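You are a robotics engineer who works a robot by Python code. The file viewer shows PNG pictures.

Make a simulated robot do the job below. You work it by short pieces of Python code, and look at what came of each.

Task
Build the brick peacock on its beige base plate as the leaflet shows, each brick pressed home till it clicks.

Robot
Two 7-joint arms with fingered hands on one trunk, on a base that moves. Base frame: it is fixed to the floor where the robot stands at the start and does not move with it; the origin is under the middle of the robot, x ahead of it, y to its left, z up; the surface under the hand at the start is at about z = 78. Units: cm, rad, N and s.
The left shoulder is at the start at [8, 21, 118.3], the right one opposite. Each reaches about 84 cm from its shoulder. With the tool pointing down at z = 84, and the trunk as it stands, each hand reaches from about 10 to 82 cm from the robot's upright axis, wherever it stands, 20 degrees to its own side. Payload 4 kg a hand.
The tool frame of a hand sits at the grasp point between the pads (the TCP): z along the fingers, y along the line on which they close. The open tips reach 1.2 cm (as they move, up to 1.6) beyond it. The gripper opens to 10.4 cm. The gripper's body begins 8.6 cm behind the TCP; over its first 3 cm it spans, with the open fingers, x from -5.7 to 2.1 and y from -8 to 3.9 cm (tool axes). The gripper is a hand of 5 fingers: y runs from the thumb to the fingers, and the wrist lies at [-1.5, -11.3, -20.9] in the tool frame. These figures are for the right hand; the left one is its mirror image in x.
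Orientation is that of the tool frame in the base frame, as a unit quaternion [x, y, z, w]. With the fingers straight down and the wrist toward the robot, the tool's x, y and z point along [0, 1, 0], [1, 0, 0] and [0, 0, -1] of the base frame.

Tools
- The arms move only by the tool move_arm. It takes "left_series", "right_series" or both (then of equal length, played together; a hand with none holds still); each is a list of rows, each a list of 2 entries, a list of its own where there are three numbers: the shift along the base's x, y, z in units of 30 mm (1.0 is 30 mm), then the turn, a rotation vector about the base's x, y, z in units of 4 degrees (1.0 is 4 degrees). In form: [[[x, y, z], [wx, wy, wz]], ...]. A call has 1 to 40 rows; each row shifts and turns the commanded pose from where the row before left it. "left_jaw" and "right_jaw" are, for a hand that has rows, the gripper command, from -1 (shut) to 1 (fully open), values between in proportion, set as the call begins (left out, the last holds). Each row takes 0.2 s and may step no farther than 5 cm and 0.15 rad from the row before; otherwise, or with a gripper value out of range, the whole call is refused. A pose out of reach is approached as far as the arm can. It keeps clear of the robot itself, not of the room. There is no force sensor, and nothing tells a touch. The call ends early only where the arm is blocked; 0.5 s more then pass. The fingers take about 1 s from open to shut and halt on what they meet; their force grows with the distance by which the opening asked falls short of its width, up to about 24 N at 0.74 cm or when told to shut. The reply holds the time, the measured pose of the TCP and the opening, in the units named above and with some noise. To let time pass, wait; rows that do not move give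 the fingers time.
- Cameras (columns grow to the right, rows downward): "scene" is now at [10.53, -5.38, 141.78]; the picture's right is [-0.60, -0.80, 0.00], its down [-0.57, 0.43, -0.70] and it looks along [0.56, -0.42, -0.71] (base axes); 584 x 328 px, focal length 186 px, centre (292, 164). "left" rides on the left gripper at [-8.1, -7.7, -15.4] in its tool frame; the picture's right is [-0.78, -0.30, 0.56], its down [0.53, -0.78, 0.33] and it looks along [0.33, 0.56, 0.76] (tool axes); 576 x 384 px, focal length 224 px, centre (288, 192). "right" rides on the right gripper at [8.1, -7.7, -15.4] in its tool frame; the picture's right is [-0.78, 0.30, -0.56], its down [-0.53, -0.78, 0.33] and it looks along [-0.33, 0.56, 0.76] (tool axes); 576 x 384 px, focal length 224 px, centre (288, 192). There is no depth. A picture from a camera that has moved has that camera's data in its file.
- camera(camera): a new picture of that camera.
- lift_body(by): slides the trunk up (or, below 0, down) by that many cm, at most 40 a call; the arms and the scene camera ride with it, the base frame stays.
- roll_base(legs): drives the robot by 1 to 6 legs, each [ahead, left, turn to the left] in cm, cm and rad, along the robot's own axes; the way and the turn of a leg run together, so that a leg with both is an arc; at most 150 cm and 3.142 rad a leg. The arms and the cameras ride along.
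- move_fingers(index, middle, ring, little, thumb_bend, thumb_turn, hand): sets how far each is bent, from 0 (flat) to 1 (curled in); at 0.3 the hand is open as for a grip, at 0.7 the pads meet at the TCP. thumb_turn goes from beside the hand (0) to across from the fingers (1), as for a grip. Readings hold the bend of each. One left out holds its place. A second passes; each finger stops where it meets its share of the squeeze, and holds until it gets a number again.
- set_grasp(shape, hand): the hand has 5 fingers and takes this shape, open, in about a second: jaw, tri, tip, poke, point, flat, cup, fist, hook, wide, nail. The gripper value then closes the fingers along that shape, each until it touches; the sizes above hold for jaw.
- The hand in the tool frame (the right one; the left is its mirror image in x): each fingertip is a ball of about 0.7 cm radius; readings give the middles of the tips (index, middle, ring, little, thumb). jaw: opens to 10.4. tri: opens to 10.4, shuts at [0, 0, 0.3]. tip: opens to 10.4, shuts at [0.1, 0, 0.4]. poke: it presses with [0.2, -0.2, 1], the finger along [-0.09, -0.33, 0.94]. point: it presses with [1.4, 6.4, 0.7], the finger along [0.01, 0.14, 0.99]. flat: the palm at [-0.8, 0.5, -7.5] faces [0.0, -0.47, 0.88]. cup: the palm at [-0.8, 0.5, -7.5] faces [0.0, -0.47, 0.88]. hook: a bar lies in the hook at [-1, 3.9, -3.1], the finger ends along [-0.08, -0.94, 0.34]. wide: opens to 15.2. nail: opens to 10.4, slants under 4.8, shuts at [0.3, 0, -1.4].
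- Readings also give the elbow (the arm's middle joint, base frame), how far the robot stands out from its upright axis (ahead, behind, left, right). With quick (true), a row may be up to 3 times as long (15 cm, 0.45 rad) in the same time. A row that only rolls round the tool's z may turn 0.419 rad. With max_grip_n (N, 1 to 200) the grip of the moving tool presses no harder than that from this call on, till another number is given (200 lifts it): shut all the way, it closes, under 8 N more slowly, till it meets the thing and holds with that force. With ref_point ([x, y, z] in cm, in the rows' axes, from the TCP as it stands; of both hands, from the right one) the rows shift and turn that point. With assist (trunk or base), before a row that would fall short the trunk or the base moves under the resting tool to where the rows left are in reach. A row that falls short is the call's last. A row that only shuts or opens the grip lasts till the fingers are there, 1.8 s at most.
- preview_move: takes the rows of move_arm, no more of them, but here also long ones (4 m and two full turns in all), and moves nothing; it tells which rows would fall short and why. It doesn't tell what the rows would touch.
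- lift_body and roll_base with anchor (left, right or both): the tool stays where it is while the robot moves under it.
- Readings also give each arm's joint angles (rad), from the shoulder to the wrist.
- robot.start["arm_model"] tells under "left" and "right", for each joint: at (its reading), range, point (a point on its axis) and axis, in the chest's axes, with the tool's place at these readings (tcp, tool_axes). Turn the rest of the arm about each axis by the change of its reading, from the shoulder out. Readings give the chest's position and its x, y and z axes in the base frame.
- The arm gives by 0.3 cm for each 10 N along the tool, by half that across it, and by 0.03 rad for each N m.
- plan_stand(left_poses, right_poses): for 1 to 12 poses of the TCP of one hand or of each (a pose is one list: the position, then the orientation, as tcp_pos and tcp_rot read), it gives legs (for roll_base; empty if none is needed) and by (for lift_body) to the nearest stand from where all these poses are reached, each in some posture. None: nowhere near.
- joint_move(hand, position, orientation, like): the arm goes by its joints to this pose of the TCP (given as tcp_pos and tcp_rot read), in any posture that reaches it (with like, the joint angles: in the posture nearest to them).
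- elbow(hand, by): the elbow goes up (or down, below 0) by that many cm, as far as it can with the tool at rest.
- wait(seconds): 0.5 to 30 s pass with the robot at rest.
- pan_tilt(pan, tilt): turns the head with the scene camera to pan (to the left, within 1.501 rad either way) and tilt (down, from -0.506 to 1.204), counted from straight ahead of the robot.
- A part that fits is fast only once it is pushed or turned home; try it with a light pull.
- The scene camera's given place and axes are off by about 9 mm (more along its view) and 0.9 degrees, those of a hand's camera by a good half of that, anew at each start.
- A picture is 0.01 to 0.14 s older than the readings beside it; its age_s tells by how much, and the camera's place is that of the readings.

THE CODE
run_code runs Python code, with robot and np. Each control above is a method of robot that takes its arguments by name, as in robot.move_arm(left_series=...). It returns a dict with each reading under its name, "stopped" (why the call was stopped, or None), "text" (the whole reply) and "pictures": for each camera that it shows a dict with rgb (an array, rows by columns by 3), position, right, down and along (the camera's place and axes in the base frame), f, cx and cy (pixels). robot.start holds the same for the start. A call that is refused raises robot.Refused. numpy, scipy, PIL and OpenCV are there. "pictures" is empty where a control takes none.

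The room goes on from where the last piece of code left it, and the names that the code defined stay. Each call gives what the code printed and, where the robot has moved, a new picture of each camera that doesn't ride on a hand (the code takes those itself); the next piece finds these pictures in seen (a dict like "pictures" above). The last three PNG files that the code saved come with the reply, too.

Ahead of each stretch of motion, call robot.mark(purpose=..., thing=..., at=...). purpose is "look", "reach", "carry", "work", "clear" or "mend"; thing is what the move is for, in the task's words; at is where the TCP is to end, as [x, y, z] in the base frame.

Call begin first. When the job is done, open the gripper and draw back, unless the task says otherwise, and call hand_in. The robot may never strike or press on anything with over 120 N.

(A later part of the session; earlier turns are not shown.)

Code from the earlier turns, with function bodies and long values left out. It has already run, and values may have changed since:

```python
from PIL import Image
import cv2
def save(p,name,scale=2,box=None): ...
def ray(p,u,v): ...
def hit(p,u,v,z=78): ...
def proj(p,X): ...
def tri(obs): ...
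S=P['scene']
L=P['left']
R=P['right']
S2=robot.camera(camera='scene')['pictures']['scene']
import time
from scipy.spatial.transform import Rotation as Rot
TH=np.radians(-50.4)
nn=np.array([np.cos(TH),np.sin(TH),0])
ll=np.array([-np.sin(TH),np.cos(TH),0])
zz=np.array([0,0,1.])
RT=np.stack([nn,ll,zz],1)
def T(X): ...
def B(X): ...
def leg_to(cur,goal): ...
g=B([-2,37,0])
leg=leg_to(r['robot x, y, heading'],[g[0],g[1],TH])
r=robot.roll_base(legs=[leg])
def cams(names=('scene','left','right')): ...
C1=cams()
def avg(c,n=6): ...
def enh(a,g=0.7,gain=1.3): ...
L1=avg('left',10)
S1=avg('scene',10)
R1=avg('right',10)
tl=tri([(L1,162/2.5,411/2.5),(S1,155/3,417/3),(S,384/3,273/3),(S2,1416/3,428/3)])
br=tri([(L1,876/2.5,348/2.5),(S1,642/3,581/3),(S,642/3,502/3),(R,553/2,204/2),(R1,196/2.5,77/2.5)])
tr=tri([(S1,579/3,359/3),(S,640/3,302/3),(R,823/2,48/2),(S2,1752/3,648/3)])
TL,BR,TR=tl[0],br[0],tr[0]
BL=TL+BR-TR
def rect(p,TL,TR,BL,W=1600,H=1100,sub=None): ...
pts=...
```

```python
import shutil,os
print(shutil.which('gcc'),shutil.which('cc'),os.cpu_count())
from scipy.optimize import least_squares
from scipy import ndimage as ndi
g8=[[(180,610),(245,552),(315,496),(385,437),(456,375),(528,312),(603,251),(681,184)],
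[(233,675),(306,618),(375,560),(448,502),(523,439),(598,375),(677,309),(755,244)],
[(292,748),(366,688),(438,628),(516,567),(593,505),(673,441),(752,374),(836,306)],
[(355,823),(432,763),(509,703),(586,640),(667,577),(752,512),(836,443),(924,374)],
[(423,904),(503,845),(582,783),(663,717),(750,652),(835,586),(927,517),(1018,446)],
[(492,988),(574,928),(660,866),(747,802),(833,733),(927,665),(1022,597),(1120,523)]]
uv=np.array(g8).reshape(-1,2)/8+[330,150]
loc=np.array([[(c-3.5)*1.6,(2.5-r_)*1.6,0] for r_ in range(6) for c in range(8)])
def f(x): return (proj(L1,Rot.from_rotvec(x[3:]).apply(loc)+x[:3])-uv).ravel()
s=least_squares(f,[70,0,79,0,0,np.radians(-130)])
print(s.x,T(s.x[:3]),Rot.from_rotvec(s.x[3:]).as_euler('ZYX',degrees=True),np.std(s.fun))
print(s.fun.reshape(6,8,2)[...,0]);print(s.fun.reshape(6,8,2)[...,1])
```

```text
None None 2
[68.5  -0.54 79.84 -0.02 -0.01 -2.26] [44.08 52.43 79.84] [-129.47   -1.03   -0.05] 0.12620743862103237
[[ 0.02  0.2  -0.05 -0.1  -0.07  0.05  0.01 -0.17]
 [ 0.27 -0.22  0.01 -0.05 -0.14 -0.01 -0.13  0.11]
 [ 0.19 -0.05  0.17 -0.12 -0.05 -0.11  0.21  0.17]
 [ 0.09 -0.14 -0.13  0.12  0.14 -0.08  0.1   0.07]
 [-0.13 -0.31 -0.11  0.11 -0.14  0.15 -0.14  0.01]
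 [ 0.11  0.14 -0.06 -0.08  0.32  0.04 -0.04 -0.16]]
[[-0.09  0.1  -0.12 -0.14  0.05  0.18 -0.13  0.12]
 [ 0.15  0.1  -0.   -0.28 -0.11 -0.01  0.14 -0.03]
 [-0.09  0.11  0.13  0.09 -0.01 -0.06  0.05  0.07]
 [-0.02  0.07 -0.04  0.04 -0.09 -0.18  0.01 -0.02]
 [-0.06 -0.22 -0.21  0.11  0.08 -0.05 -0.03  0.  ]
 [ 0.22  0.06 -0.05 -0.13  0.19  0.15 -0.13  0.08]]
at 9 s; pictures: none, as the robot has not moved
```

```python
lib=r'''
import numpy as np, cv2
from PIL import Image
from scipy import ndimage as ndi
from scipy.spatial.transform import Rotation as Rot
G=dict(p=1.6,h=1.92,ro=0.47,ri=0.30,sh=0.42,lip=0.35,pt=0.3,gap=0.01,hd=0.42,blur=0.45)
NL=24
def H_(R=None,t=None):
    M=np.eye(4)
    if R is not None: M[:3,:3]=R
    if t is not None: M[:3,3]=t
    return M
def Rz(a): return Rot.from_euler('z',a,degrees=True).as_matrix()
def expm6(x): return H_(Rot.from_rotvec(x[3:]).as_matrix(),x[:3])
def log6(M): return np.r_[M[:3,3],Rot.from_matrix(M[:3,:3]).as_rotvec()]
def ap(M,X): return np.asarray(X,float)@M[:3,:3].T+M[:3,3]
def geom(kind,nx,ny):
    p=G['p'];a=nx*p/2-G['gap'];b=ny*p/2-G['gap'];h=G['pt'] if kind=='plate' else G['h']
    pl=[((0,0,1),h),((1,0,0),a),((-1,0,0),a),((0,1,0),b),((0,-1,0),b),((0,0,-1),0)]
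    st=[((i-(nx-1)/2)*p,(j-(ny-1)/2)*p) for i in range(nx) for j in range(ny)]
    if kind=='slope':
        n=np.array([h-G['lip'],0,a]);n=n/np.linalg.norm(n);pl.append((tuple(n),n[2]*h));st=[s for s in st if s[0]<0]
    return a,b,h,pl,st
def edges(o):
    a,b,h,pl,st=geom(o['kind'],o['nx'],o['ny']);E=[]
    t=np.linspace(0,2*np.pi,25)
    if o['kind']=='round':
        for z in (0,h):E.append(np.c_[a*np.cos(t),a*np.sin(t),0*t+z])
    else:
        prof=[(-a,0),(a,0),(a,G['lip']),(0,h),(-a,h)] if o['kind']=='slope' else [(-a,0),(a,0),(a,h),(-a,h)]
        for y in(-b,b):E.append(np.array([(x,y,z) for x,z in prof+prof[:1]]))
        for x,z in prof:E.append(np.array([(x,-b,z),(x,b,z)]))
    for x,y in st:E.append(np.c_[x+G['ro']*np.cos(t),y+G['ro']*np.sin(t),0*t+h+G['sh']])
    return E
def pj(K,X): return np.c_[K[1]+K[0]*X[:,0]/X[:,2],K[2]+K[0]*X[:,1]/X[:,2]]
def boxpts(lo,hi): return np.array([[x,y,z] for x in(lo[0],hi[0]) for y in(lo[1],hi[1]) for z in(lo[2],hi[2])])
def obox(o):
    a,b,h,pl,st=geom(o['kind'],o['nx'],o['ny']);return boxpts((-a,-b,0),(a,b,h+G['sh']))
def render(K,objs,Ms,roi,ss=4,base=None):
    u0,v0,u1,v1=roi;W=(u1-u0)*ss;Hh=(v1-v0)*ss
    xs=((u0+(np.arange(W)+.5)/ss-K[1])/K[0]).astype(np.float32);ys=((v0+(np.arange(Hh)+.5)/ss-K[2])/K[0]).astype(np.float32)
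    if base is None: Z=np.full((Hh,W),1e9,np.float32);Lb=np.zeros((Hh,W),np.int16)
    else: Z=base[1].copy();Lb=base[0].copy()
    for k,(o,M) in enumerate(zip(objs,Ms)):
        if M is None: continue
        a,b,h,pl,st=geom(o['kind'],o['nx'],o['ny']);R=M[:3,:3].astype(np.float32);O=(-M[:3,:3].T@M[:3,3]).astype(np.float32);l0=1+k*NL
        def sub(lo,hi):
            X=ap(M,boxpts(lo,hi))
            if X[:,2].min()<1: return None
            q=(pj(K,X)-[u0,v0])*ss
            i0,j0=np.maximum(np.floor(q.min(0)).astype(int),0);i1,j1=np.minimum(np.ceil(q.max(0)).astype(int),[W,Hh])
            if i1<=i0 or j1<=j0: return None
            x=xs[None,i0:i1];y=ys[j0:j1,None]
            return (slice(j0,j1),slice(i0,i1)),[x*R[0,c]+y*R[1,c]+R[2,c] for c in range(3)]
        def put(s,t,lab,ok):
            ok=ok&(t<Z[s]);np.copyto(Z[s],t,where=ok,casting='unsafe');np.copyto(Lb[s],lab,where=ok,casting='unsafe')
        def cyl(D,cx,cy,r):
            ox=O[0]-cx;oy=O[1]-cy;A=D[0]**2+D[1]**2+1e-12;Bq=ox*D[0]+oy*D[1];dis=Bq*Bq-A*(ox*ox+oy*oy-r*r);sq=np.sqrt(np.maximum(dis,0))
            return (-Bq-sq)/A,(-Bq+sq)/A,dis>0,ox,oy
        def sect(x,y,n): return (np.floor((np.arctan2(y,x)+np.pi)/(2*np.pi)*n).astype(np.int16))%n
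        r_=sub((-a,-b,0),(a,b,h))
        if r_:
            s,D=r_
            if o['kind']=='round':
                t0,t1,ok,ox,oy=cyl(D,0,0,a);tt=(h-O[2])/D[2];tb=(0-O[2])/D[2]
                tn=np.maximum(t0,tt);put(s,tn,np.where(tt>t0,l0,l0+1+sect(ox+t0*D[0],oy+t0*D[1],7)),ok&(tn<np.minimum(t1,tb)))
            else:
                tn=np.zeros_like(D[0]);tf=np.full_like(D[0],1e9);lab=np.zeros(D[0].shape,np.int16)
                for i,(n,d) in enumerate(pl):
                    den=sum(np.float32(n[c])*D[c] for c in range(3) if n[c]!=0);num=np.float32(d-np.dot(n,O))
                    with np.errstate(all='ignore'): t=num/den
                    if num<0:
                        t[den>=0]=2e9;m=t>tn;np.copyto(tn,t,where=m);lab[m]=l0+i
                    else:
                        t[den<=0]=1e9;np.minimum(tf,t,out=tf)
                put(s,tn,lab,tn<tf)
        ro,ri,zt=G['ro'],G['ri'],h+G['sh']
        for cx,cy in st:
            r_=sub((cx-ro,cy-ro,h),(cx+ro,cy+ro,zt))
            if not r_: continue
            s,D=r_;t0,t1,ok,ox,oy=cyl(D,cx,cy,ro);tt=(zt-O[2])/D[2];tb=(h-O[2])/D[2]
            tn=np.maximum(t0,tt);ok=ok&(tn<np.minimum(t1,tb))
            rr=(ox+tt*D[0])**2+(oy+tt*D[1])**2
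            _,ti,_,_,_=cyl(D,cx,cy,ri);tb2=(zt-G['hd']-O[2])/D[2]
            lab=np.where(tt<t0,l0+9+sect(ox+t0*D[0],oy+t0*D[1],6),np.where(rr>ri*ri,l0+8,np.where(ti<tb2,l0+15+sect(ox+ti*D[0],oy+ti*D[1],6),l0+21)))
            put(s,tn,lab,ok)
    return Lb,Z
def down(A,ss):
    A=cv2.resize(A,(A.shape[1]//ss,A.shape[0]//ss),interpolation=cv2.INTER_AREA)
    return cv2.GaussianBlur(A,(5,5),G['blur'],borderType=cv2.BORDER_REPLICATE)
YC=np.array([[1,1,1],[1,-1,0],[1,1,-2]],float);YC/=np.linalg.norm(YC,axis=1)[:,None]
def fit(p,objs,Msf,x0,steps,prior=None,it=8,ss=4,focus=None,mask=None,verbose=False,pad=5,occ_thr=0.45):
    """Msf(x)-> list of object poses in the camera frame. focus: indices of the objects whose pixels count."""
    K=(p['f'],p['cx'],p['cy']);x=np.array(x0,float);Ms=Msf(x)
    if focus is None: focus=list(range(len(objs)))
    q=np.vstack([pj(K,ap(Ms[k],obox(objs[k]))) for k in focus]);Hh,W=p['rgb'].shape[:2]
    roi=(max(int(q[:,0].min())-pad,0),max(int(q[:,1].min())-pad,0),min(int(q[:,0].max())+pad+1,W),min(int(q[:,1].max())+pad+1,Hh))
    rgb=np.asarray(p['rgb'],np.float32)[roi[1]:roi[3],roi[0]:roi[2]];I=(rgb@YC.T).astype(np.float32)
    um=np.ones(I.shape[:2],bool) if mask is None else ~mask[roi[1]:roi[3],roi[0]:roi[2]]
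    Mv=Msf(x+np.array(steps));mov=[k for k in range(len(objs)) if np.abs(Mv[k]-Ms[k]).max()>1e-9]
    base=render(K,objs,[None if k in mov else M for k,M in enumerate(Ms)],roi,ss)
    def rd(x): return render(K,objs,[M if k in mov else None for k,M in enumerate(Msf(x))],roi,ss,base)[0]
    for n in range(it):
        Lb=rd(x);ids=np.nonzero(np.bincount(Lb.ravel())>0)[0]
        C=np.stack([down((Lb==i).astype(np.float32),ss) for i in ids],-1);oid=np.where(ids==0,-1,(ids-1)//NL)
        bg=C[...,oid==-1].sum(-1);fo=C[...,np.isin(oid,focus)].sum(-1)
        near=ndi.binary_dilation(fo>0.3,iterations=3 if n<2 else 2)&um
        # occlusion: big patches where the hue of an object is missing
        occ=np.zeros_like(near);chn=I[...,1:]/(I[...,:1]+25)
        for k in range(len(objs)):
            ck=C[...,oid==k].sum(-1);m=(ck>0.9)&um
            if m.sum()<8: continue
            cm=np.linalg.norm(chn[m],axis=-1);c0=np.median(chn[m][cm>=np.median(cm)],0)
            bad=(ck>0.6)&(np.linalg.norm(chn-c0,axis=-1)>(1-occ_thr)*np.linalg.norm(c0))
            occ|=ndi.binary_dilation(ndi.binary_opening(bad,np.ones((4,4) if n<2 else (3,3))),iterations=3)
        ok=near&~occ
        w=np.stack([ok*(bg<0.04),ok,ok],-1).astype(np.float32);w0=w.copy()
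        col=np.zeros((Lb.max()+NL*len(objs)+2,3),np.float32);A=C.reshape(-1,len(ids))
        for rep in range(3):
            for c in range(3):
                ww=w[...,c].ravel();AtA=(A*ww[:,None]).T@A;b=(A*ww[:,None]).T@I[...,c].ravel()
                mu=np.zeros(len(ids))
                for k in set(oid):
                    ck=A[:,oid==k].sum(1)**2*ww;mu[oid==k]=(ck@I[...,c].ravel())/(ck.sum()+1e-6)
                col[ids,c]=np.linalg.solve(AtA+0.15*np.eye(len(ids)),b+0.15*mu)
            Pm=C@col[ids];r=I-Pm
            for k in set(oid):
                ck=C[...,oid==k].sum(-1)[...,None];wk=(ck>0.93)*w
                r=r-ck*cv2.GaussianBlur((I-Pm)*wk,(0,0),4)/(cv2.GaussianBlur(wk,(0,0),4)+0.03)
            sg=np.array([1.5*np.median(np.abs(r[...,c][w0[...,c]>0]))+0.7 if (w0[...,c]>0).any() else 1 for c in range(3)])
            w=(w0/(1+(r/((6 if n<3 else 3.5)*sg))**2)).astype(np.float32)
        for k in range(len(objs)):
            l=np.arange(1+k*NL,1+(k+1)*NL);pres=ids[oid==k]
            if len(pres): col[np.setdiff1d(l,ids)]=np.median(col[pres],0)
        J=[]
        for j in range(len(x)):
            d=np.zeros(len(x));d[j]=steps[j]
            J.append(((down(col[rd(x+d)],ss)-down(col[rd(x-d)],ss))/(2*steps[j])/sg*np.sqrt(w)).ravel())
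        J=np.array(J).T;rv=(r/sg*np.sqrt(w)).ravel();Hs=J.T@J/4;g=J.T@rv/4;H0=Hs.copy()
        if prior is not None:
            Pi=np.diag(1/np.array(prior,float)**2);Hs=Hs+Pi;g=g-Pi@(x-np.array(x0))
        dx=np.linalg.solve(Hs+1e-6*np.eye(len(x)),g);x=x+dx*(1.3 if n<it-2 else 1)
        if verbose: print(n,np.round(dx,3),sg)
        if n>=3 and np.abs(dx/np.array(steps)).max()<0.08: break
    return dict(x=x,H=H0,sd=np.sqrt(np.diag(np.linalg.inv(Hs+1e-6*np.eye(len(x))))),roi=roi,rgb=rgb,model=(I-r)@YC,ok=ok,sg=sg,Ms=Msf(x),rms=np.sqrt(((r**2*w0).sum((0,1)))/(w0.sum((0,1))+1e-6)))
def enh(a,g=0.7,gain=1.5): return np.clip(255*((np.asarray(a,float)/255*gain).clip(0,1))**g,0,255).astype(np.uint8)
def overlay(p,objs,Ms,roi,sc=8,gain=1.6,lines=True):
    K=(p['f'],p['cx'],p['cy'])
    im=np.array(Image.fromarray(enh(p['rgb'],0.7,gain)).crop(roi).resize(((roi[2]-roi[0])*sc,(roi[3]-roi[1])*sc),Image.LANCZOS))
    if lines:
      for k,(o,M) in enumerate(zip(objs,Ms)):
        for e in edges(o):
            q=((pj(K,ap(M,e))-roi[:2])*sc-.5)*16
            cv2.polylines(im,[q.astype(np.int32)],False,o.get('c',(255,0,0)),1,cv2.LINE_AA,4)
    return im
def showfit(p,objs,F,sc=None,which=None):
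    roi=F['roi'];sc=sc or max(3,int(min(520/(roi[2]-roi[0]),600/(roi[3]-roi[1]))))
    ix=which or range(len(objs))
    a=overlay(p,[objs[k] for k in ix],[F['Ms'][k] for k in ix],roi,sc);b=overlay(p,objs,F['Ms'],roi,sc,lines=False)
    m=enh(F['model'],0.7,1.6)*F['ok'][...,None].astype(np.uint8)
    m=np.array(Image.fromarray(m).resize(a.shape[1::-1],Image.LANCZOS))
    return np.hstack([b,a,m])
def stack(ims,name):
    W=max(i.shape[1] for i in ims)
    Image.fromarray(np.vstack([np.pad(i,((0,4),(0,W-i.shape[1]),(0,0))) for i in ims])).save(name)
def camM(p):
    R=np.stack([p['right'],p['down'],p['along']],1);u,s,vt=np.linalg.svd(R);return H_(u@vt,p['position'])
'''
open('bl.py','w').write(lib);exec(lib)
inv=np.linalg.inv
PLATE=dict(kind='plate',nx=8,ny=6)
M0=inv(camM(L1))@H_(Rot.from_rotvec(s.x[3:]).as_matrix(),s.x[:3]-[0,0,0.72])
st6=[.04,.04,.04,.008,.008,.008]
t0=time.time()
F=fit(L1,[PLATE],lambda x:[M0@expm6(x)],np.zeros(6),st6,verbose=True)
print(time.time()-t0,F['x'],F['sd'],F['rms'])
stack([showfit(L1,[PLATE],F,4)],'f.png')
a=robot.camera(camera='left')['pictures']['left']['rgb'].astype(float);print(np.std(a-L1['rgb']))
```

```text
0 [-0.01 -0.    0.01  0.    0.01 -0.  ] [10.96  1.08  1.72]
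1 [-0.   -0.    0.02 -0.    0.    0.  ] [10.74  1.08  1.73]
2 [-0.    0.   -0.01 -0.   -0.   -0.  ] [10.75  1.07  1.7 ]
3 [ 0.    0.   -0.01  0.    0.    0.  ] [10.77  1.07  1.7 ]
4 [-0.  0. -0.  0.  0.  0.] [10.77  1.07  1.69]
3.415332555770874 [-0.01 -0.    0.01  0.    0.01  0.  ] [0.   0.   0.01 0.   0.   0.  ] [11.47  0.4   1.09]
1.2087387672884977
at 9 s; pictures: f.png
```

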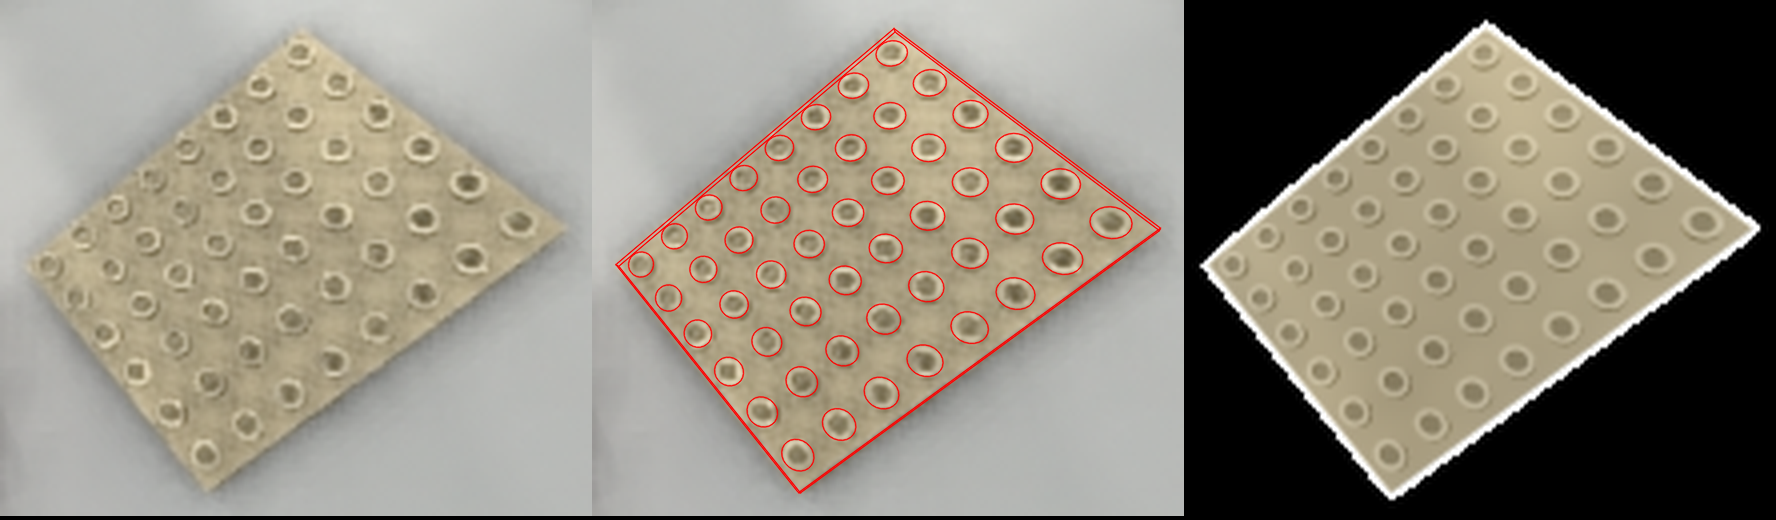

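```python
from scipy.optimize import minimize
OB=dict(plate=PLATE,green=dict(kind='box',nx=6,ny=2),purple=dict(kind='box',nx=4,ny=2),orange=dict(kind='box',nx=2,ny=2),
 tealA=dict(kind='box',nx=4,ny=2),tealB=dict(kind='box',nx=4,ny=2),blue=dict(kind='box',nx=3,ny=2),round=dict(kind='round',nx=2,ny=2),
 gsA=dict(kind='slope',nx=2,ny=2),gsB=dict(kind='slope',nx=2,ny=2),yA=dict(kind='slope',nx=2,ny=2),yB=dict(kind='slope',nx=2,ny=2),lblue=dict(kind='slope',nx=2,ny=2))
MT=H_(RT)  # table frame -> base
def seg(p,u,v):
    I=np.asarray(p['rgb'],float)@YC.T;ch=I[...,1:]/(I[...,:1]+25);u=int(u);v=int(v)
    c0=np.median(ch[v-1:v+2,u-1:u+2].reshape(-1,2),0)
    m=np.linalg.norm(ch-c0,axis=-1)<0.6*np.linalg.norm(c0)
    lb,_=ndi.label(ndi.binary_fill_holes(m));return lb==lb[v,u]
def hullpts(o): return np.vstack(edges(o))
def coarse(p,o,u,v,zt,CM=None,yaws=None):
    CM=camM(p) if CM is None else CM
    m=seg(p,u,v);jj,ii=np.nonzero(m);u0,v0=ii.min()-15,jj.min()-15;Wd=ii.max()-u0+15;Hd=jj.max()-v0+15
    mm=np.zeros((Hd,Wd),np.float32);mm[jj-v0,ii-u0]=1;K=(p['f'],p['cx'],p['cy']);HP=hullpts(o);Ci=inv(CM)
    d=CM[:3,:3]@np.array([(ii.mean()+.5-K[1])/K[0],(jj.mean()+.5-K[2])/K[0],1]);c=T(CM[:3,3]+d*(zt+1-CM[2,3])/d[2])
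    def cost(x):
        q=(pj(K,ap(Ci@MT@H_(Rz(x[2]),[x[0],x[1],zt]),HP))-[u0,v0])*4-.5
        im=np.zeros((Hd*4,Wd*4),np.uint8);cv2.fillConvexPoly(im,cv2.convexHull((q*16).astype(np.int32)),255,cv2.LINE_8,4)
        return np.sum((cv2.resize(im,(Wd,Hd),interpolation=cv2.INTER_AREA)/255.-mm)**2)
    res=[]
    for y in (yaws if yaws is not None else (range(-180,180,20) if o['kind']=='slope' else range(-80,100,20))):
        x0=np.array([c[0],c[1],y]);s=minimize(cost,x0,method='Nelder-Mead',options=dict(initial_simplex=[x0,x0+[.3,0,0],x0+[0,.3,0],x0+[0,0,8]],xatol=.02,fatol=.1,maxfev=150));res.append((s.fun,s.x))
    res.sort(key=lambda a:a[0]);return res[0][1]
def PW(x,z=None): return MT@H_(Rz(x[2]),[x[0],x[1],x[3] if z is None else z])
def desc(M):
    M=inv(MT)@M;e=Rot.from_matrix(M[:3,:3]).as_euler('ZYX',degrees=True);return np.r_[M[:3,3],e]
def fit6(p,o,Mw,CM=None,prior=(2,2,2,.05,.05,.2),**k):
    CM=camM(p) if CM is None else CM;M0=inv(CM)@Mw
    F=fit(p,[o],lambda x:[M0@expm6(x)],np.zeros(6),[.04,.04,.05,.015,.015,.015],prior=prior,**k);F['W']=CM@F['Ms'][0];return F
ims=[];FF={}
for n,(u,v) in dict(green=(556,590),orange=(553,698),purple=(621,511)).items():
    x=coarse(R1,OB[n],u/2.5,v/2.5,78.5);F=fit6(R1,OB[n],PW(x,78.5));FF['R1',n]=F;print(n,x,desc(F['W']),F['sd'],F['rms']);ims.append(showfit(R1,[OB[n]],F))
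stack(ims,'f.png')
```

```text
green [44.94 18.85 92.26] [45.19 18.86 77.29 91.74 -0.76 -5.28] [0.01 0.01 0.03 0.   0.   0.  ] [10.3   4.24  0.4 ]
orange [39.24 16.66 98.84] [39.3  16.48 77.34 96.89 -0.11  1.14] [0.01 0.01 0.03 0.   0.   0.  ] [9.54 3.23 4.37]
purple [51.71 17.84 41.12] [52.   17.5  77.37 40.72  1.62 -0.76] [0.01 0.02 0.02 0.   0.   0.  ] [7.31 1.1  2.76]
at 9 s; pictures: f.png
```

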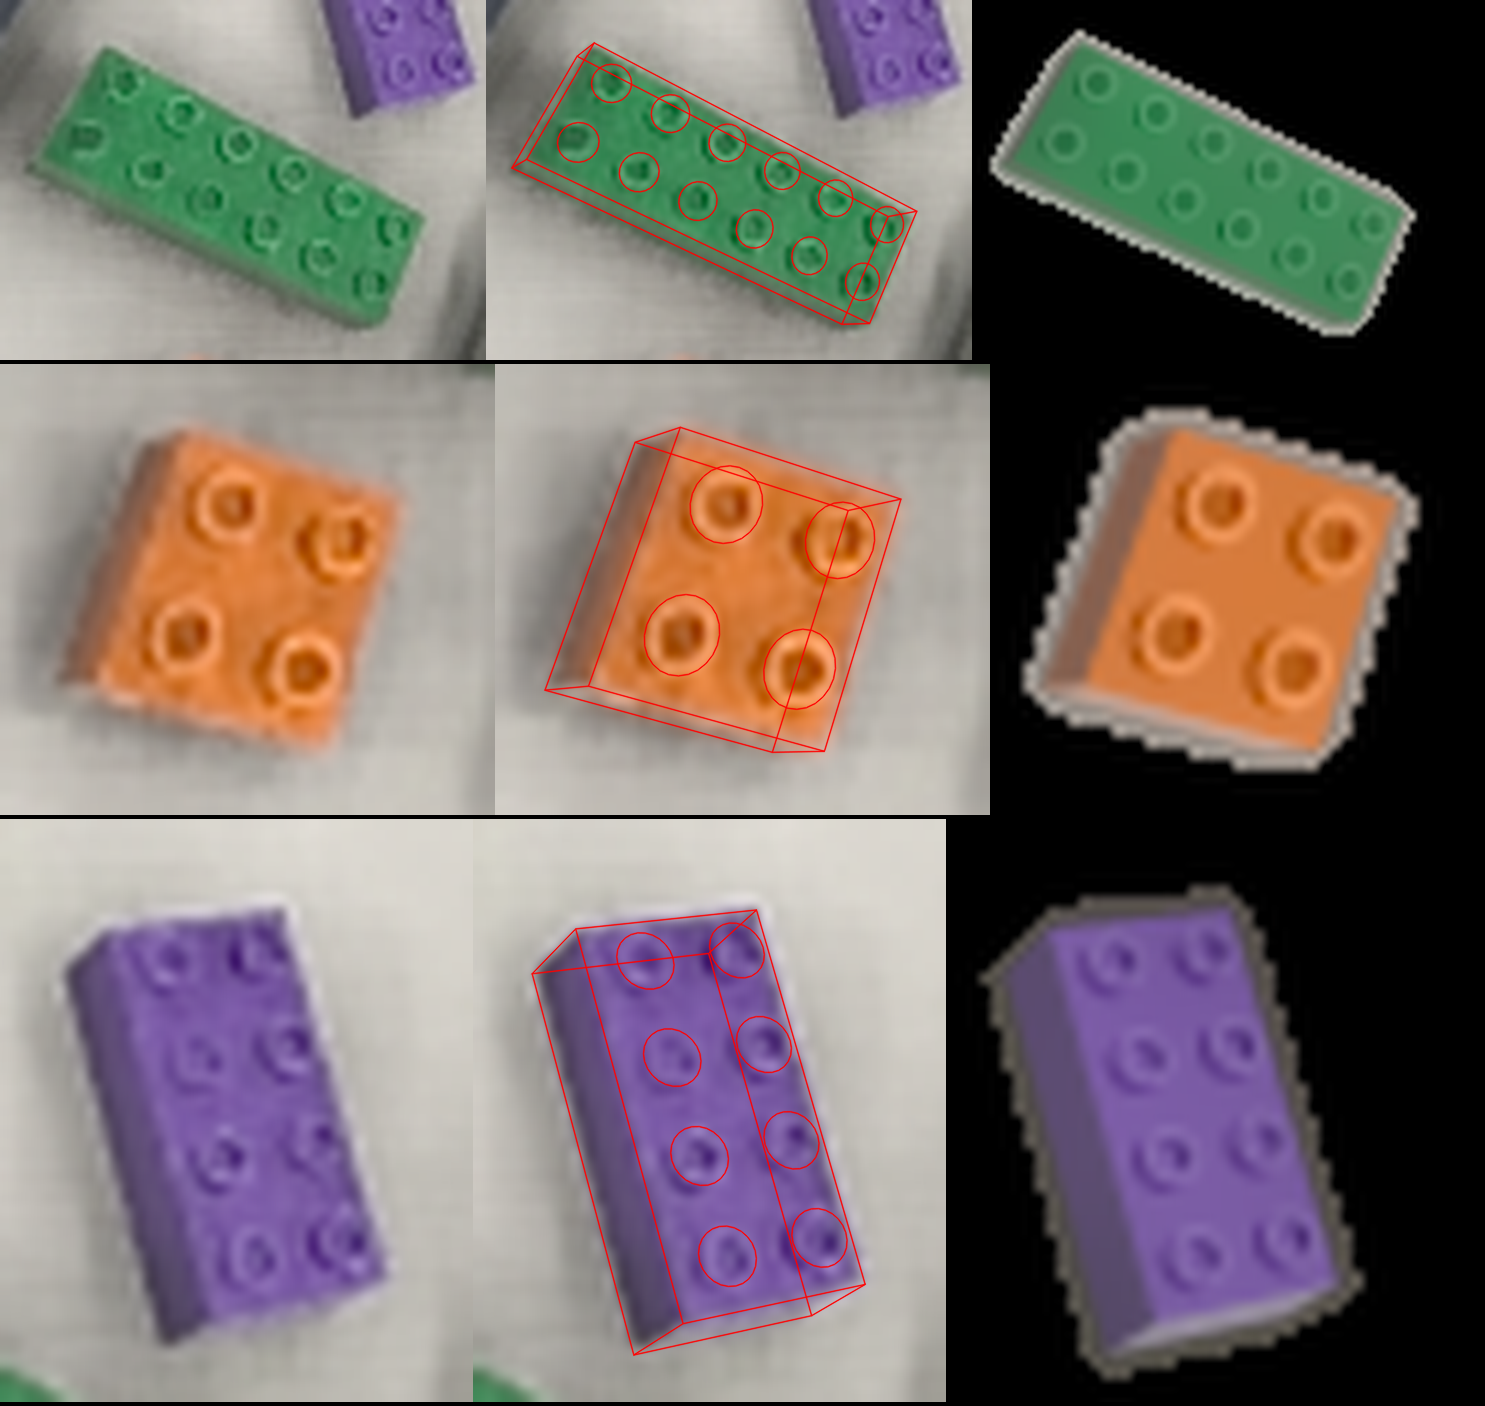

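```python
VIEWS=dict(L=(L,'left',0),R=(R,'right',0),S=(S,'scene',0),S2=(S2,'scene',0),L1=(L1,'left',1),R1=(R1,'right',1),S1=(S1,'scene',1))
from scipy.optimize import least_squares
def pnp_init(p,o,loc,uv,Mw):
    Ci=inv(camM(p));K=(p['f'],p['cx'],p['cy'])
    s=least_squares(lambda x:np.r_[(pj(K,ap(Ci@Mw@expm6(x),loc))-uv).ravel(),x[3:5]*60],np.zeros(6));return Mw@expm6(s.x)
PC=np.array([[-6.4,4.8,.3],[6.4,4.8,.3],[6.4,-4.8,.3],[-6.4,-4.8,.3]])
Mp=camM(L1)@F['Ms'][0] if False else H_(Rz(-129.5),[68.5,-.54,78.5])
ims=[]
for v,uv in dict(L=np.array([(771,74),(945,23),(934,126),(753,163)])/2,R=np.array([(429,117),(475,227),(380,231),(329,106)])/2,L1=np.array([(866,563),(1039,418),(1205,543),(981,707)])/2.5,
   S1=np.array([(571,684),(680,645),(698,713),(578,762)])/3).items():
    p=VIEWS[v][0];F=fit6(p,PLATE,pnp_init(p,PLATE,PC,uv,Mp));FF[v,'plate']=F;print(v,desc(F['W']),F['rms']);ims.append(showfit(p,[PLATE],F,5))
stack(ims,'f.png');ims=[]
for v,n,u_,v_ in [('R','green',243,267),('R','orange',209,297),('R1','blue',365,321),('R1','tealA',396,346),('R1','lblue',180,65),('R','lblue',314,148),('L1','lblue',390,70),('L1','gsA',339,53),('R1','gsA',197,21),('R','gsA',343,136)]:
    p=VIEWS[v][0];x=coarse(p,OB[n],u_,v_,78.);F=fit6(p,OB[n],PW(x,78.),prior=(2,2,2,.005,.005,.2));FF[v,n]=F;print(v,n,x,desc(F['W']),F['rms']);ims.append(showfit(p,[OB[n]],F,7))
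stack(ims[:5],'f2.png');stack(ims[5:],'f3.png')
```

```text
L [ 45.61  52.95  79.08 -79.02  -0.09   0.43] [11.7   0.65  1.4 ]
R [ 45.64  54.11  77.93 -79.04   0.29   0.34] [11.33  0.62  1.29]
L1 [ 44.08  52.44  79.13 -79.02  -0.17   0.06] [11.49  0.4   1.09]
S1 [ 44.36  54.65  78.01 -79.24   0.43   0.18] [12.43  0.49  1.4 ]
R green [ 45.15  20.05 -89.23] [ 45.24  19.93  77.2  -89.16   0.51  -0.5 ] [7.85 2.51 0.58]
R orange [39.53 17.57  7.47] [39.68 17.5  77.15  7.38 -0.52  0.38] [10.6   3.15  4.33]
R1 blue [  43.45  -13.7  -163.99] [  43.52  -14.12   77.44 -160.08    0.05   -0.32] [10.82  1.94  5.28]
R1 tealA [ 41.44 -24.31  92.69] [ 41.46 -24.7   77.34  87.8   -0.62   0.24] [10.57  5.83  3.57]
R1 lblue [69.09 40.44 93.06] [69.24 40.47 77.79 92.22 -1.09 -0.56] [10.41  2.15  3.41]
R lblue [69.39 41.58 88.75] [69.62 41.64 77.72 93.02 -0.46 -0.17] [12.45  2.08  3.42]
L1 lblue [69.12 39.57 93.28] [69.12 39.58 77.99 91.44 -0.4  -0.62] [9.45 1.78 2.96]
L1 gsA [82.77 44.04 31.53] [83.07 43.93 77.76 30.42 -0.14 -0.02] [4.88 2.39 0.44]
R1 gsA [82.36 44.44 21.61] [83.13 44.82 77.4  27.84 -0.06 -0.07] [5.95 2.82 0.43]
R gsA [82.66 45.55 25.81] [83.1  45.69 77.75 23.41 -0.03 -0.05] [6.03 3.05 0.53]
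at 9 s; pictures: f2.png, f3.png
```

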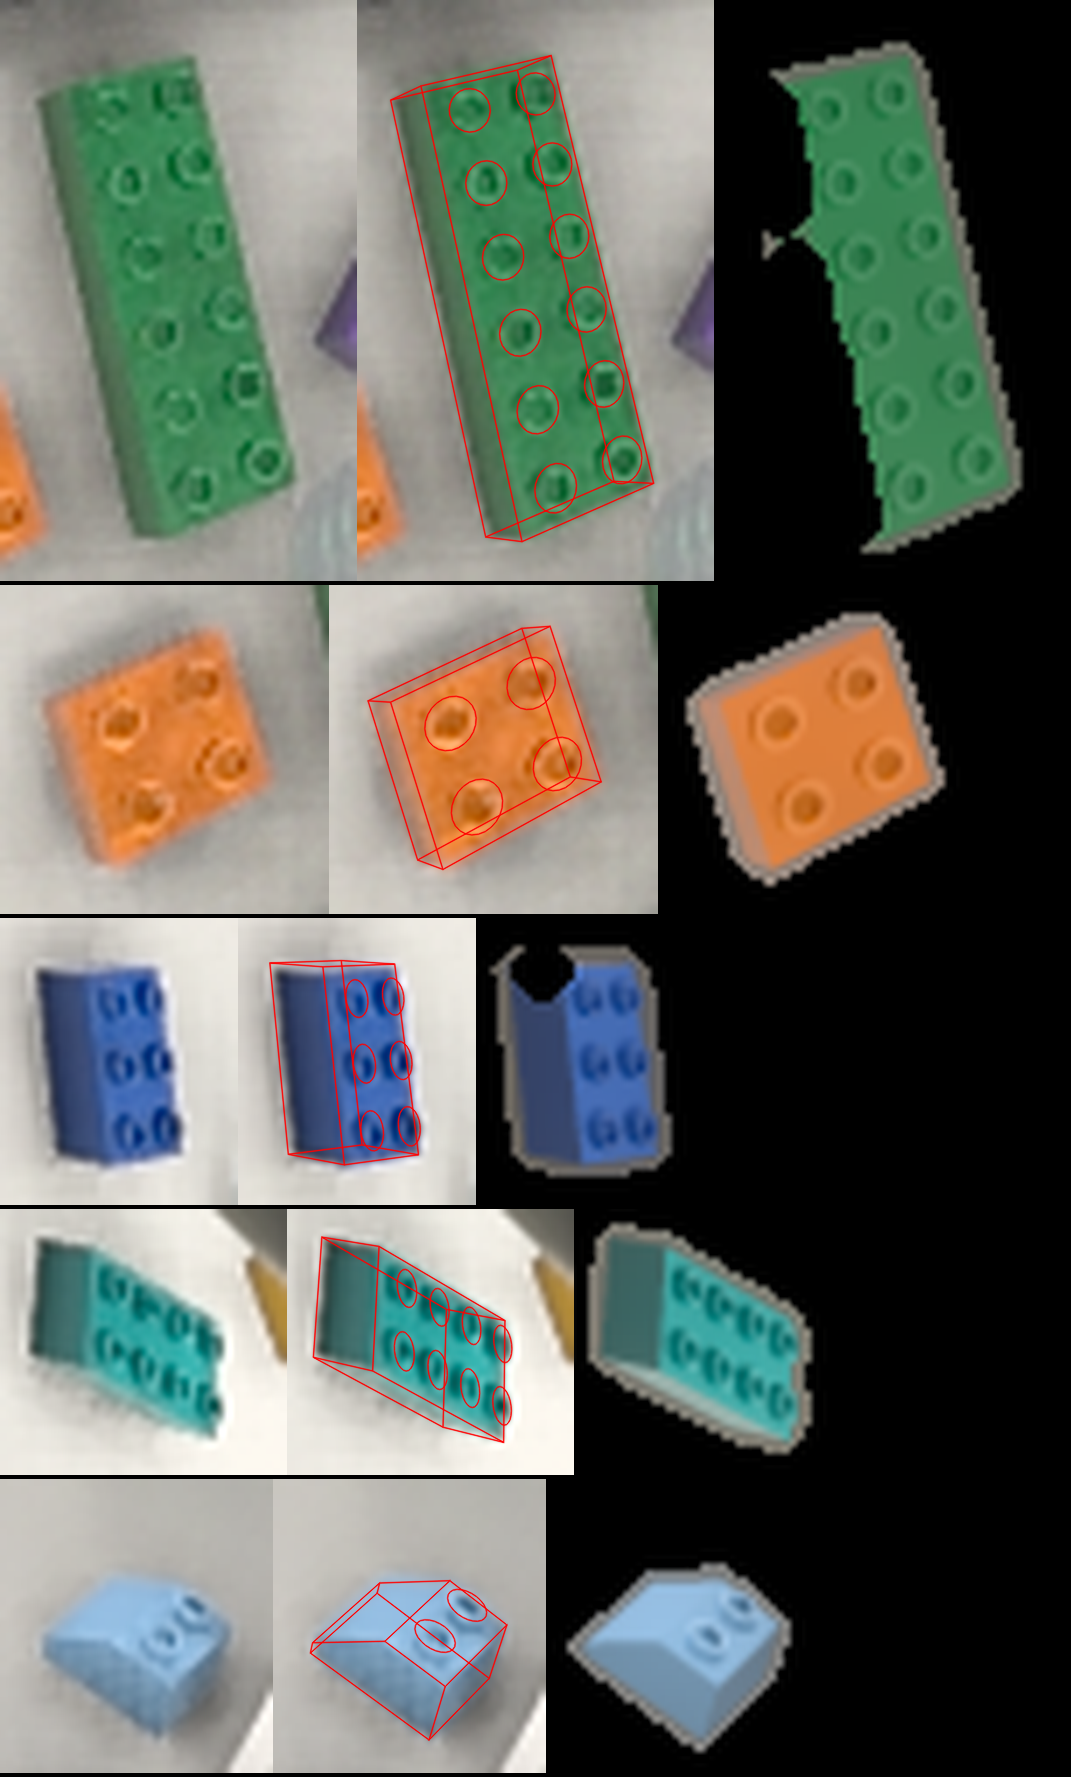

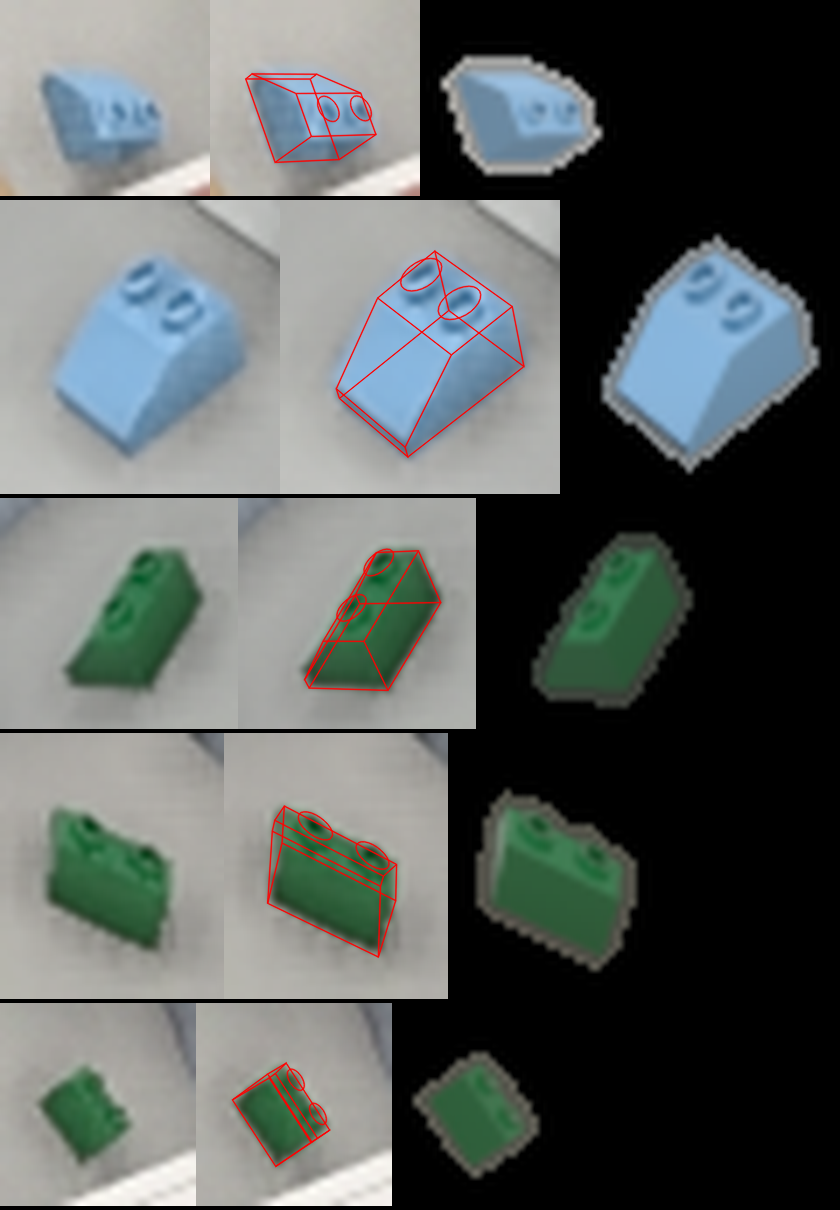

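```python
def fitG(p,o,Mw,keys,**k):
    M0=inv(camM(p))@Mw;g0={q:G[q] for q in keys}
    def Msf(x):
        for q,v in zip(keys,x[6:]): G[q]=g0[q]+v
        return [M0@expm6(x[:6])]
    F=fit(p,[o],Msf,np.zeros(6+len(keys)),[.04,.04,.05,.015,.015,.015]+[.04]*len(keys),prior=[2,2,2,.003,.003,.2]+[.3]*len(keys),it=10,**k)
    out={q:round(G[q],3) for q in keys};G.update(g0);return out,desc(camM(p)@F['Ms'][0]),F['sd'][6:]
def flat(M):
    d=desc(M);return PW([d[0],d[1],d[3],d[2]])
for v,n,keys in [('L','plate',['pt','sh','ro','ri','gap']),('R','plate',['pt','sh','ro','ri','gap']),('L1','plate',['sh','ro','ri','gap']),('R1','purple',['h','sh','ro','ri','gap']),('R1','green',['h','sh','ro','ri','gap']),('R1','orange',['h','sh','ro','ri','gap']),('R1','blue',['h','sh','gap']),('R1','tealA',['h','sh','gap']),('L1','lblue',['h','sh','lip','gap'])]:
    print(v,n,*fitG(VIEWS[v][0],OB[n],flat(FF[v,n]['W']),keys,occ_thr=0.25))
stack([overlay(L,[PLATE],FF['L','plate']['Ms'],FF['L','plate']['roi'],12,lines=False)],'f.png')
```

```text
L plate {'pt': np.float64(0.456), 'sh': np.float64(0.426), 'ro': np.float64(0.463), 'ri': np.float64(0.324), 'gap': np.float64(0.036)} [ 45.46  52.9   79.05 -79.    -0.07   0.24] [0.01 0.   0.   0.   0.  ]
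R plate {'pt': np.float64(0.546), 'sh': np.float64(0.427), 'ro': np.float64(0.449), 'ri': np.float64(0.347), 'gap': np.float64(0.036)} [ 45.63  54.09  77.69 -79.04   0.31   0.33] [0.01 0.01 0.   0.   0.  ]
L1 plate {'sh': np.float64(0.585), 'ro': np.float64(0.464), 'ri': np.float64(0.289), 'gap': np.float64(0.021)} [ 44.06  52.44  79.09 -79.02  -0.17   0.26] [0.01 0.   0.   0.  ]
R1 purple {'h': np.float64(1.587), 'sh': np.float64(0.523), 'ro': np.float64(0.459), 'ri': np.float64(0.299), 'gap': np.float64(0.062)} [51.95 17.58 77.76 41.63  0.05 -0.11] [0.02 0.02 0.01 0.01 0.  ]
R1 green {'h': np.float64(1.301), 'sh': np.float64(0.541), 'ro': np.float64(0.46), 'ri': np.float64(0.296), 'gap': np.float64(0.086)} [44.89 18.91 78.06 91.04 -0.01 -0.13] [0.02 0.02 0.01 0.01 0.  ]
R1 orange {'h': np.float64(1.906), 'sh': np.float64(0.469), 'ro': np.float64(0.457), 'ri': np.float64(0.294), 'gap': np.float64(0.04)} [39.33 16.49 77.38 97.05  0.18  0.1 ] [0.03 0.02 0.01 0.   0.  ]
R1 blue {'h': np.float64(1.599), 'sh': np.float64(0.285), 'gap': np.float64(0.091)} [  43.5   -14.26   77.67 -159.76    0.07    0.19] [0.02 0.02 0.01]
R1 tealA {'h': np.float64(1.646), 'sh': np.float64(0.487), 'gap': np.float64(0.14)} [ 41.52 -25.11  77.32  87.28  -0.18  -0.01] [0.02 0.01 0.01]
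L1 lblue {'h': np.float64(1.737), 'sh': np.float64(0.521), 'lip': np.float64(0.598), 'gap': np.float64(-0.016)} [69.16 39.54 78.02 92.34 -0.02 -0.1 ] [0.02 0.02 0.02 0.01]
at 9 s; pictures: f.png
```

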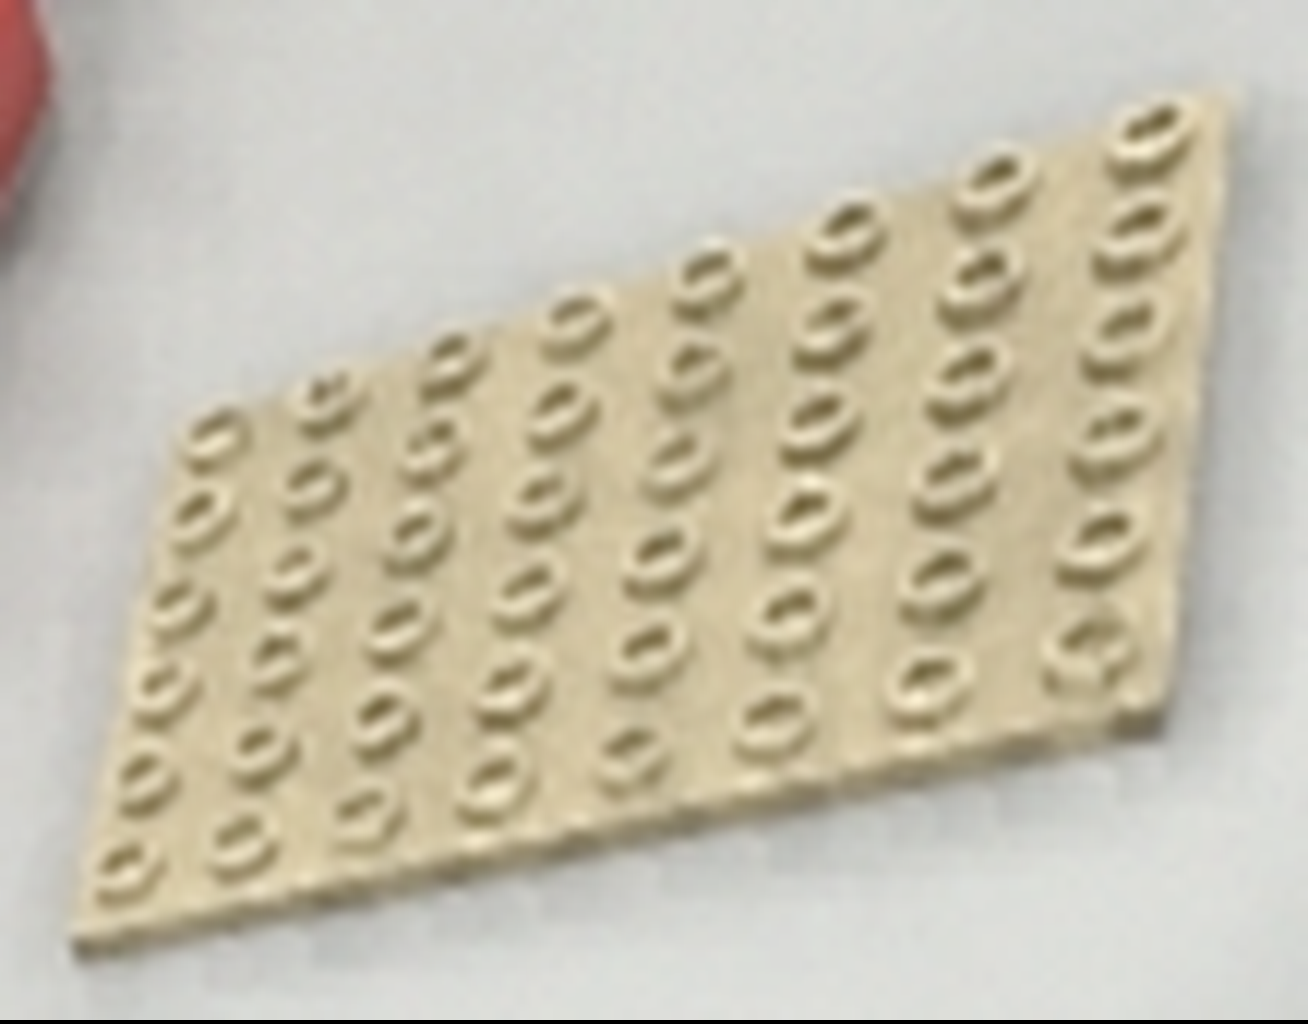

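```python
I=R1['rgb']@YC.T
for v in (200,204,208): 
    print(np.round(I[v,232:266,0]).astype(int));print(np.round(I[v,232:266,2]).astype(int))
I=R1['rgb']@YC.T
print(np.round(I[262:298,224,0]).astype(int));print(np.round(I[262:298,224,1]).astype(int))
def nz(a,lo,hi): return np.repeat((np.clip((a-lo)/(hi-lo),0,1)*255).astype(np.uint8)[...,None],3,-1)
c=I[180:300,185:270]
im=np.hstack([nz(c[...,0],40,220),nz(np.linalg.norm(c[...,1:],axis=-1),0,70)])
Image.fromarray(im).resize((im.shape[1]*9,im.shape[0]*9),Image.NEAREST).save('f.png')
```

```text
[146 140 133 139  64  59  69  73  79  99 104  86  97 110 111 111 115 105  96  98  92  68  82  97  91  91 156 169 171 180 181 186 188 192]
[  4   4   3   0  -6 -12 -15 -18 -22 -28 -31 -31 -31 -32 -32 -32 -33 -33 -32 -31 -30 -31 -32 -32 -28 -19  -7   2   5   5   5   6   6   6]
[161 148 139 131 133  78  57  68  72  76 100 110 104 105 103 105 111 109 110 109 101  98  93 117 115  97 101 149 177 175 182 185 189 192]
[  5   4   4   3   0  -5 -11 -15 -17 -21 -28 -32 -34 -34 -33 -33 -33 -33 -34 -34 -33 -33 -32 -32 -31 -27 -20  -8   1   5   6   5   5   6]
[168 157 144 133 127 134  77  59  68  71  74 104 114  81 102  96  94  70 118 105  98  97  74  75  99 105  93  85 152 176 171 179 179 182]
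[  5   4   4   4   3   0  -6 -11 -14 -16 -20 -26 -30 -29 -29 -30 -30 -30 -32 -32 -31 -30 -30 -30 -30 -30 -28 -20  -8   1   5   5   6   6]
[135 135 137 137 132 132 131 114 108 104 101 102 106 122 111 109 119 118 111 115 114  93 111 140 140 152 146 120 138 139 140 134 133 159 162 173]
[ 2  2  2  4 11 25 40 48 49 48 47 47 47 48 49 50 50 50 49 48 48 48 47 46 46 46 48 51 52 49 38 21  9  3  2  2]
at 9 s; pictures: f.png
```

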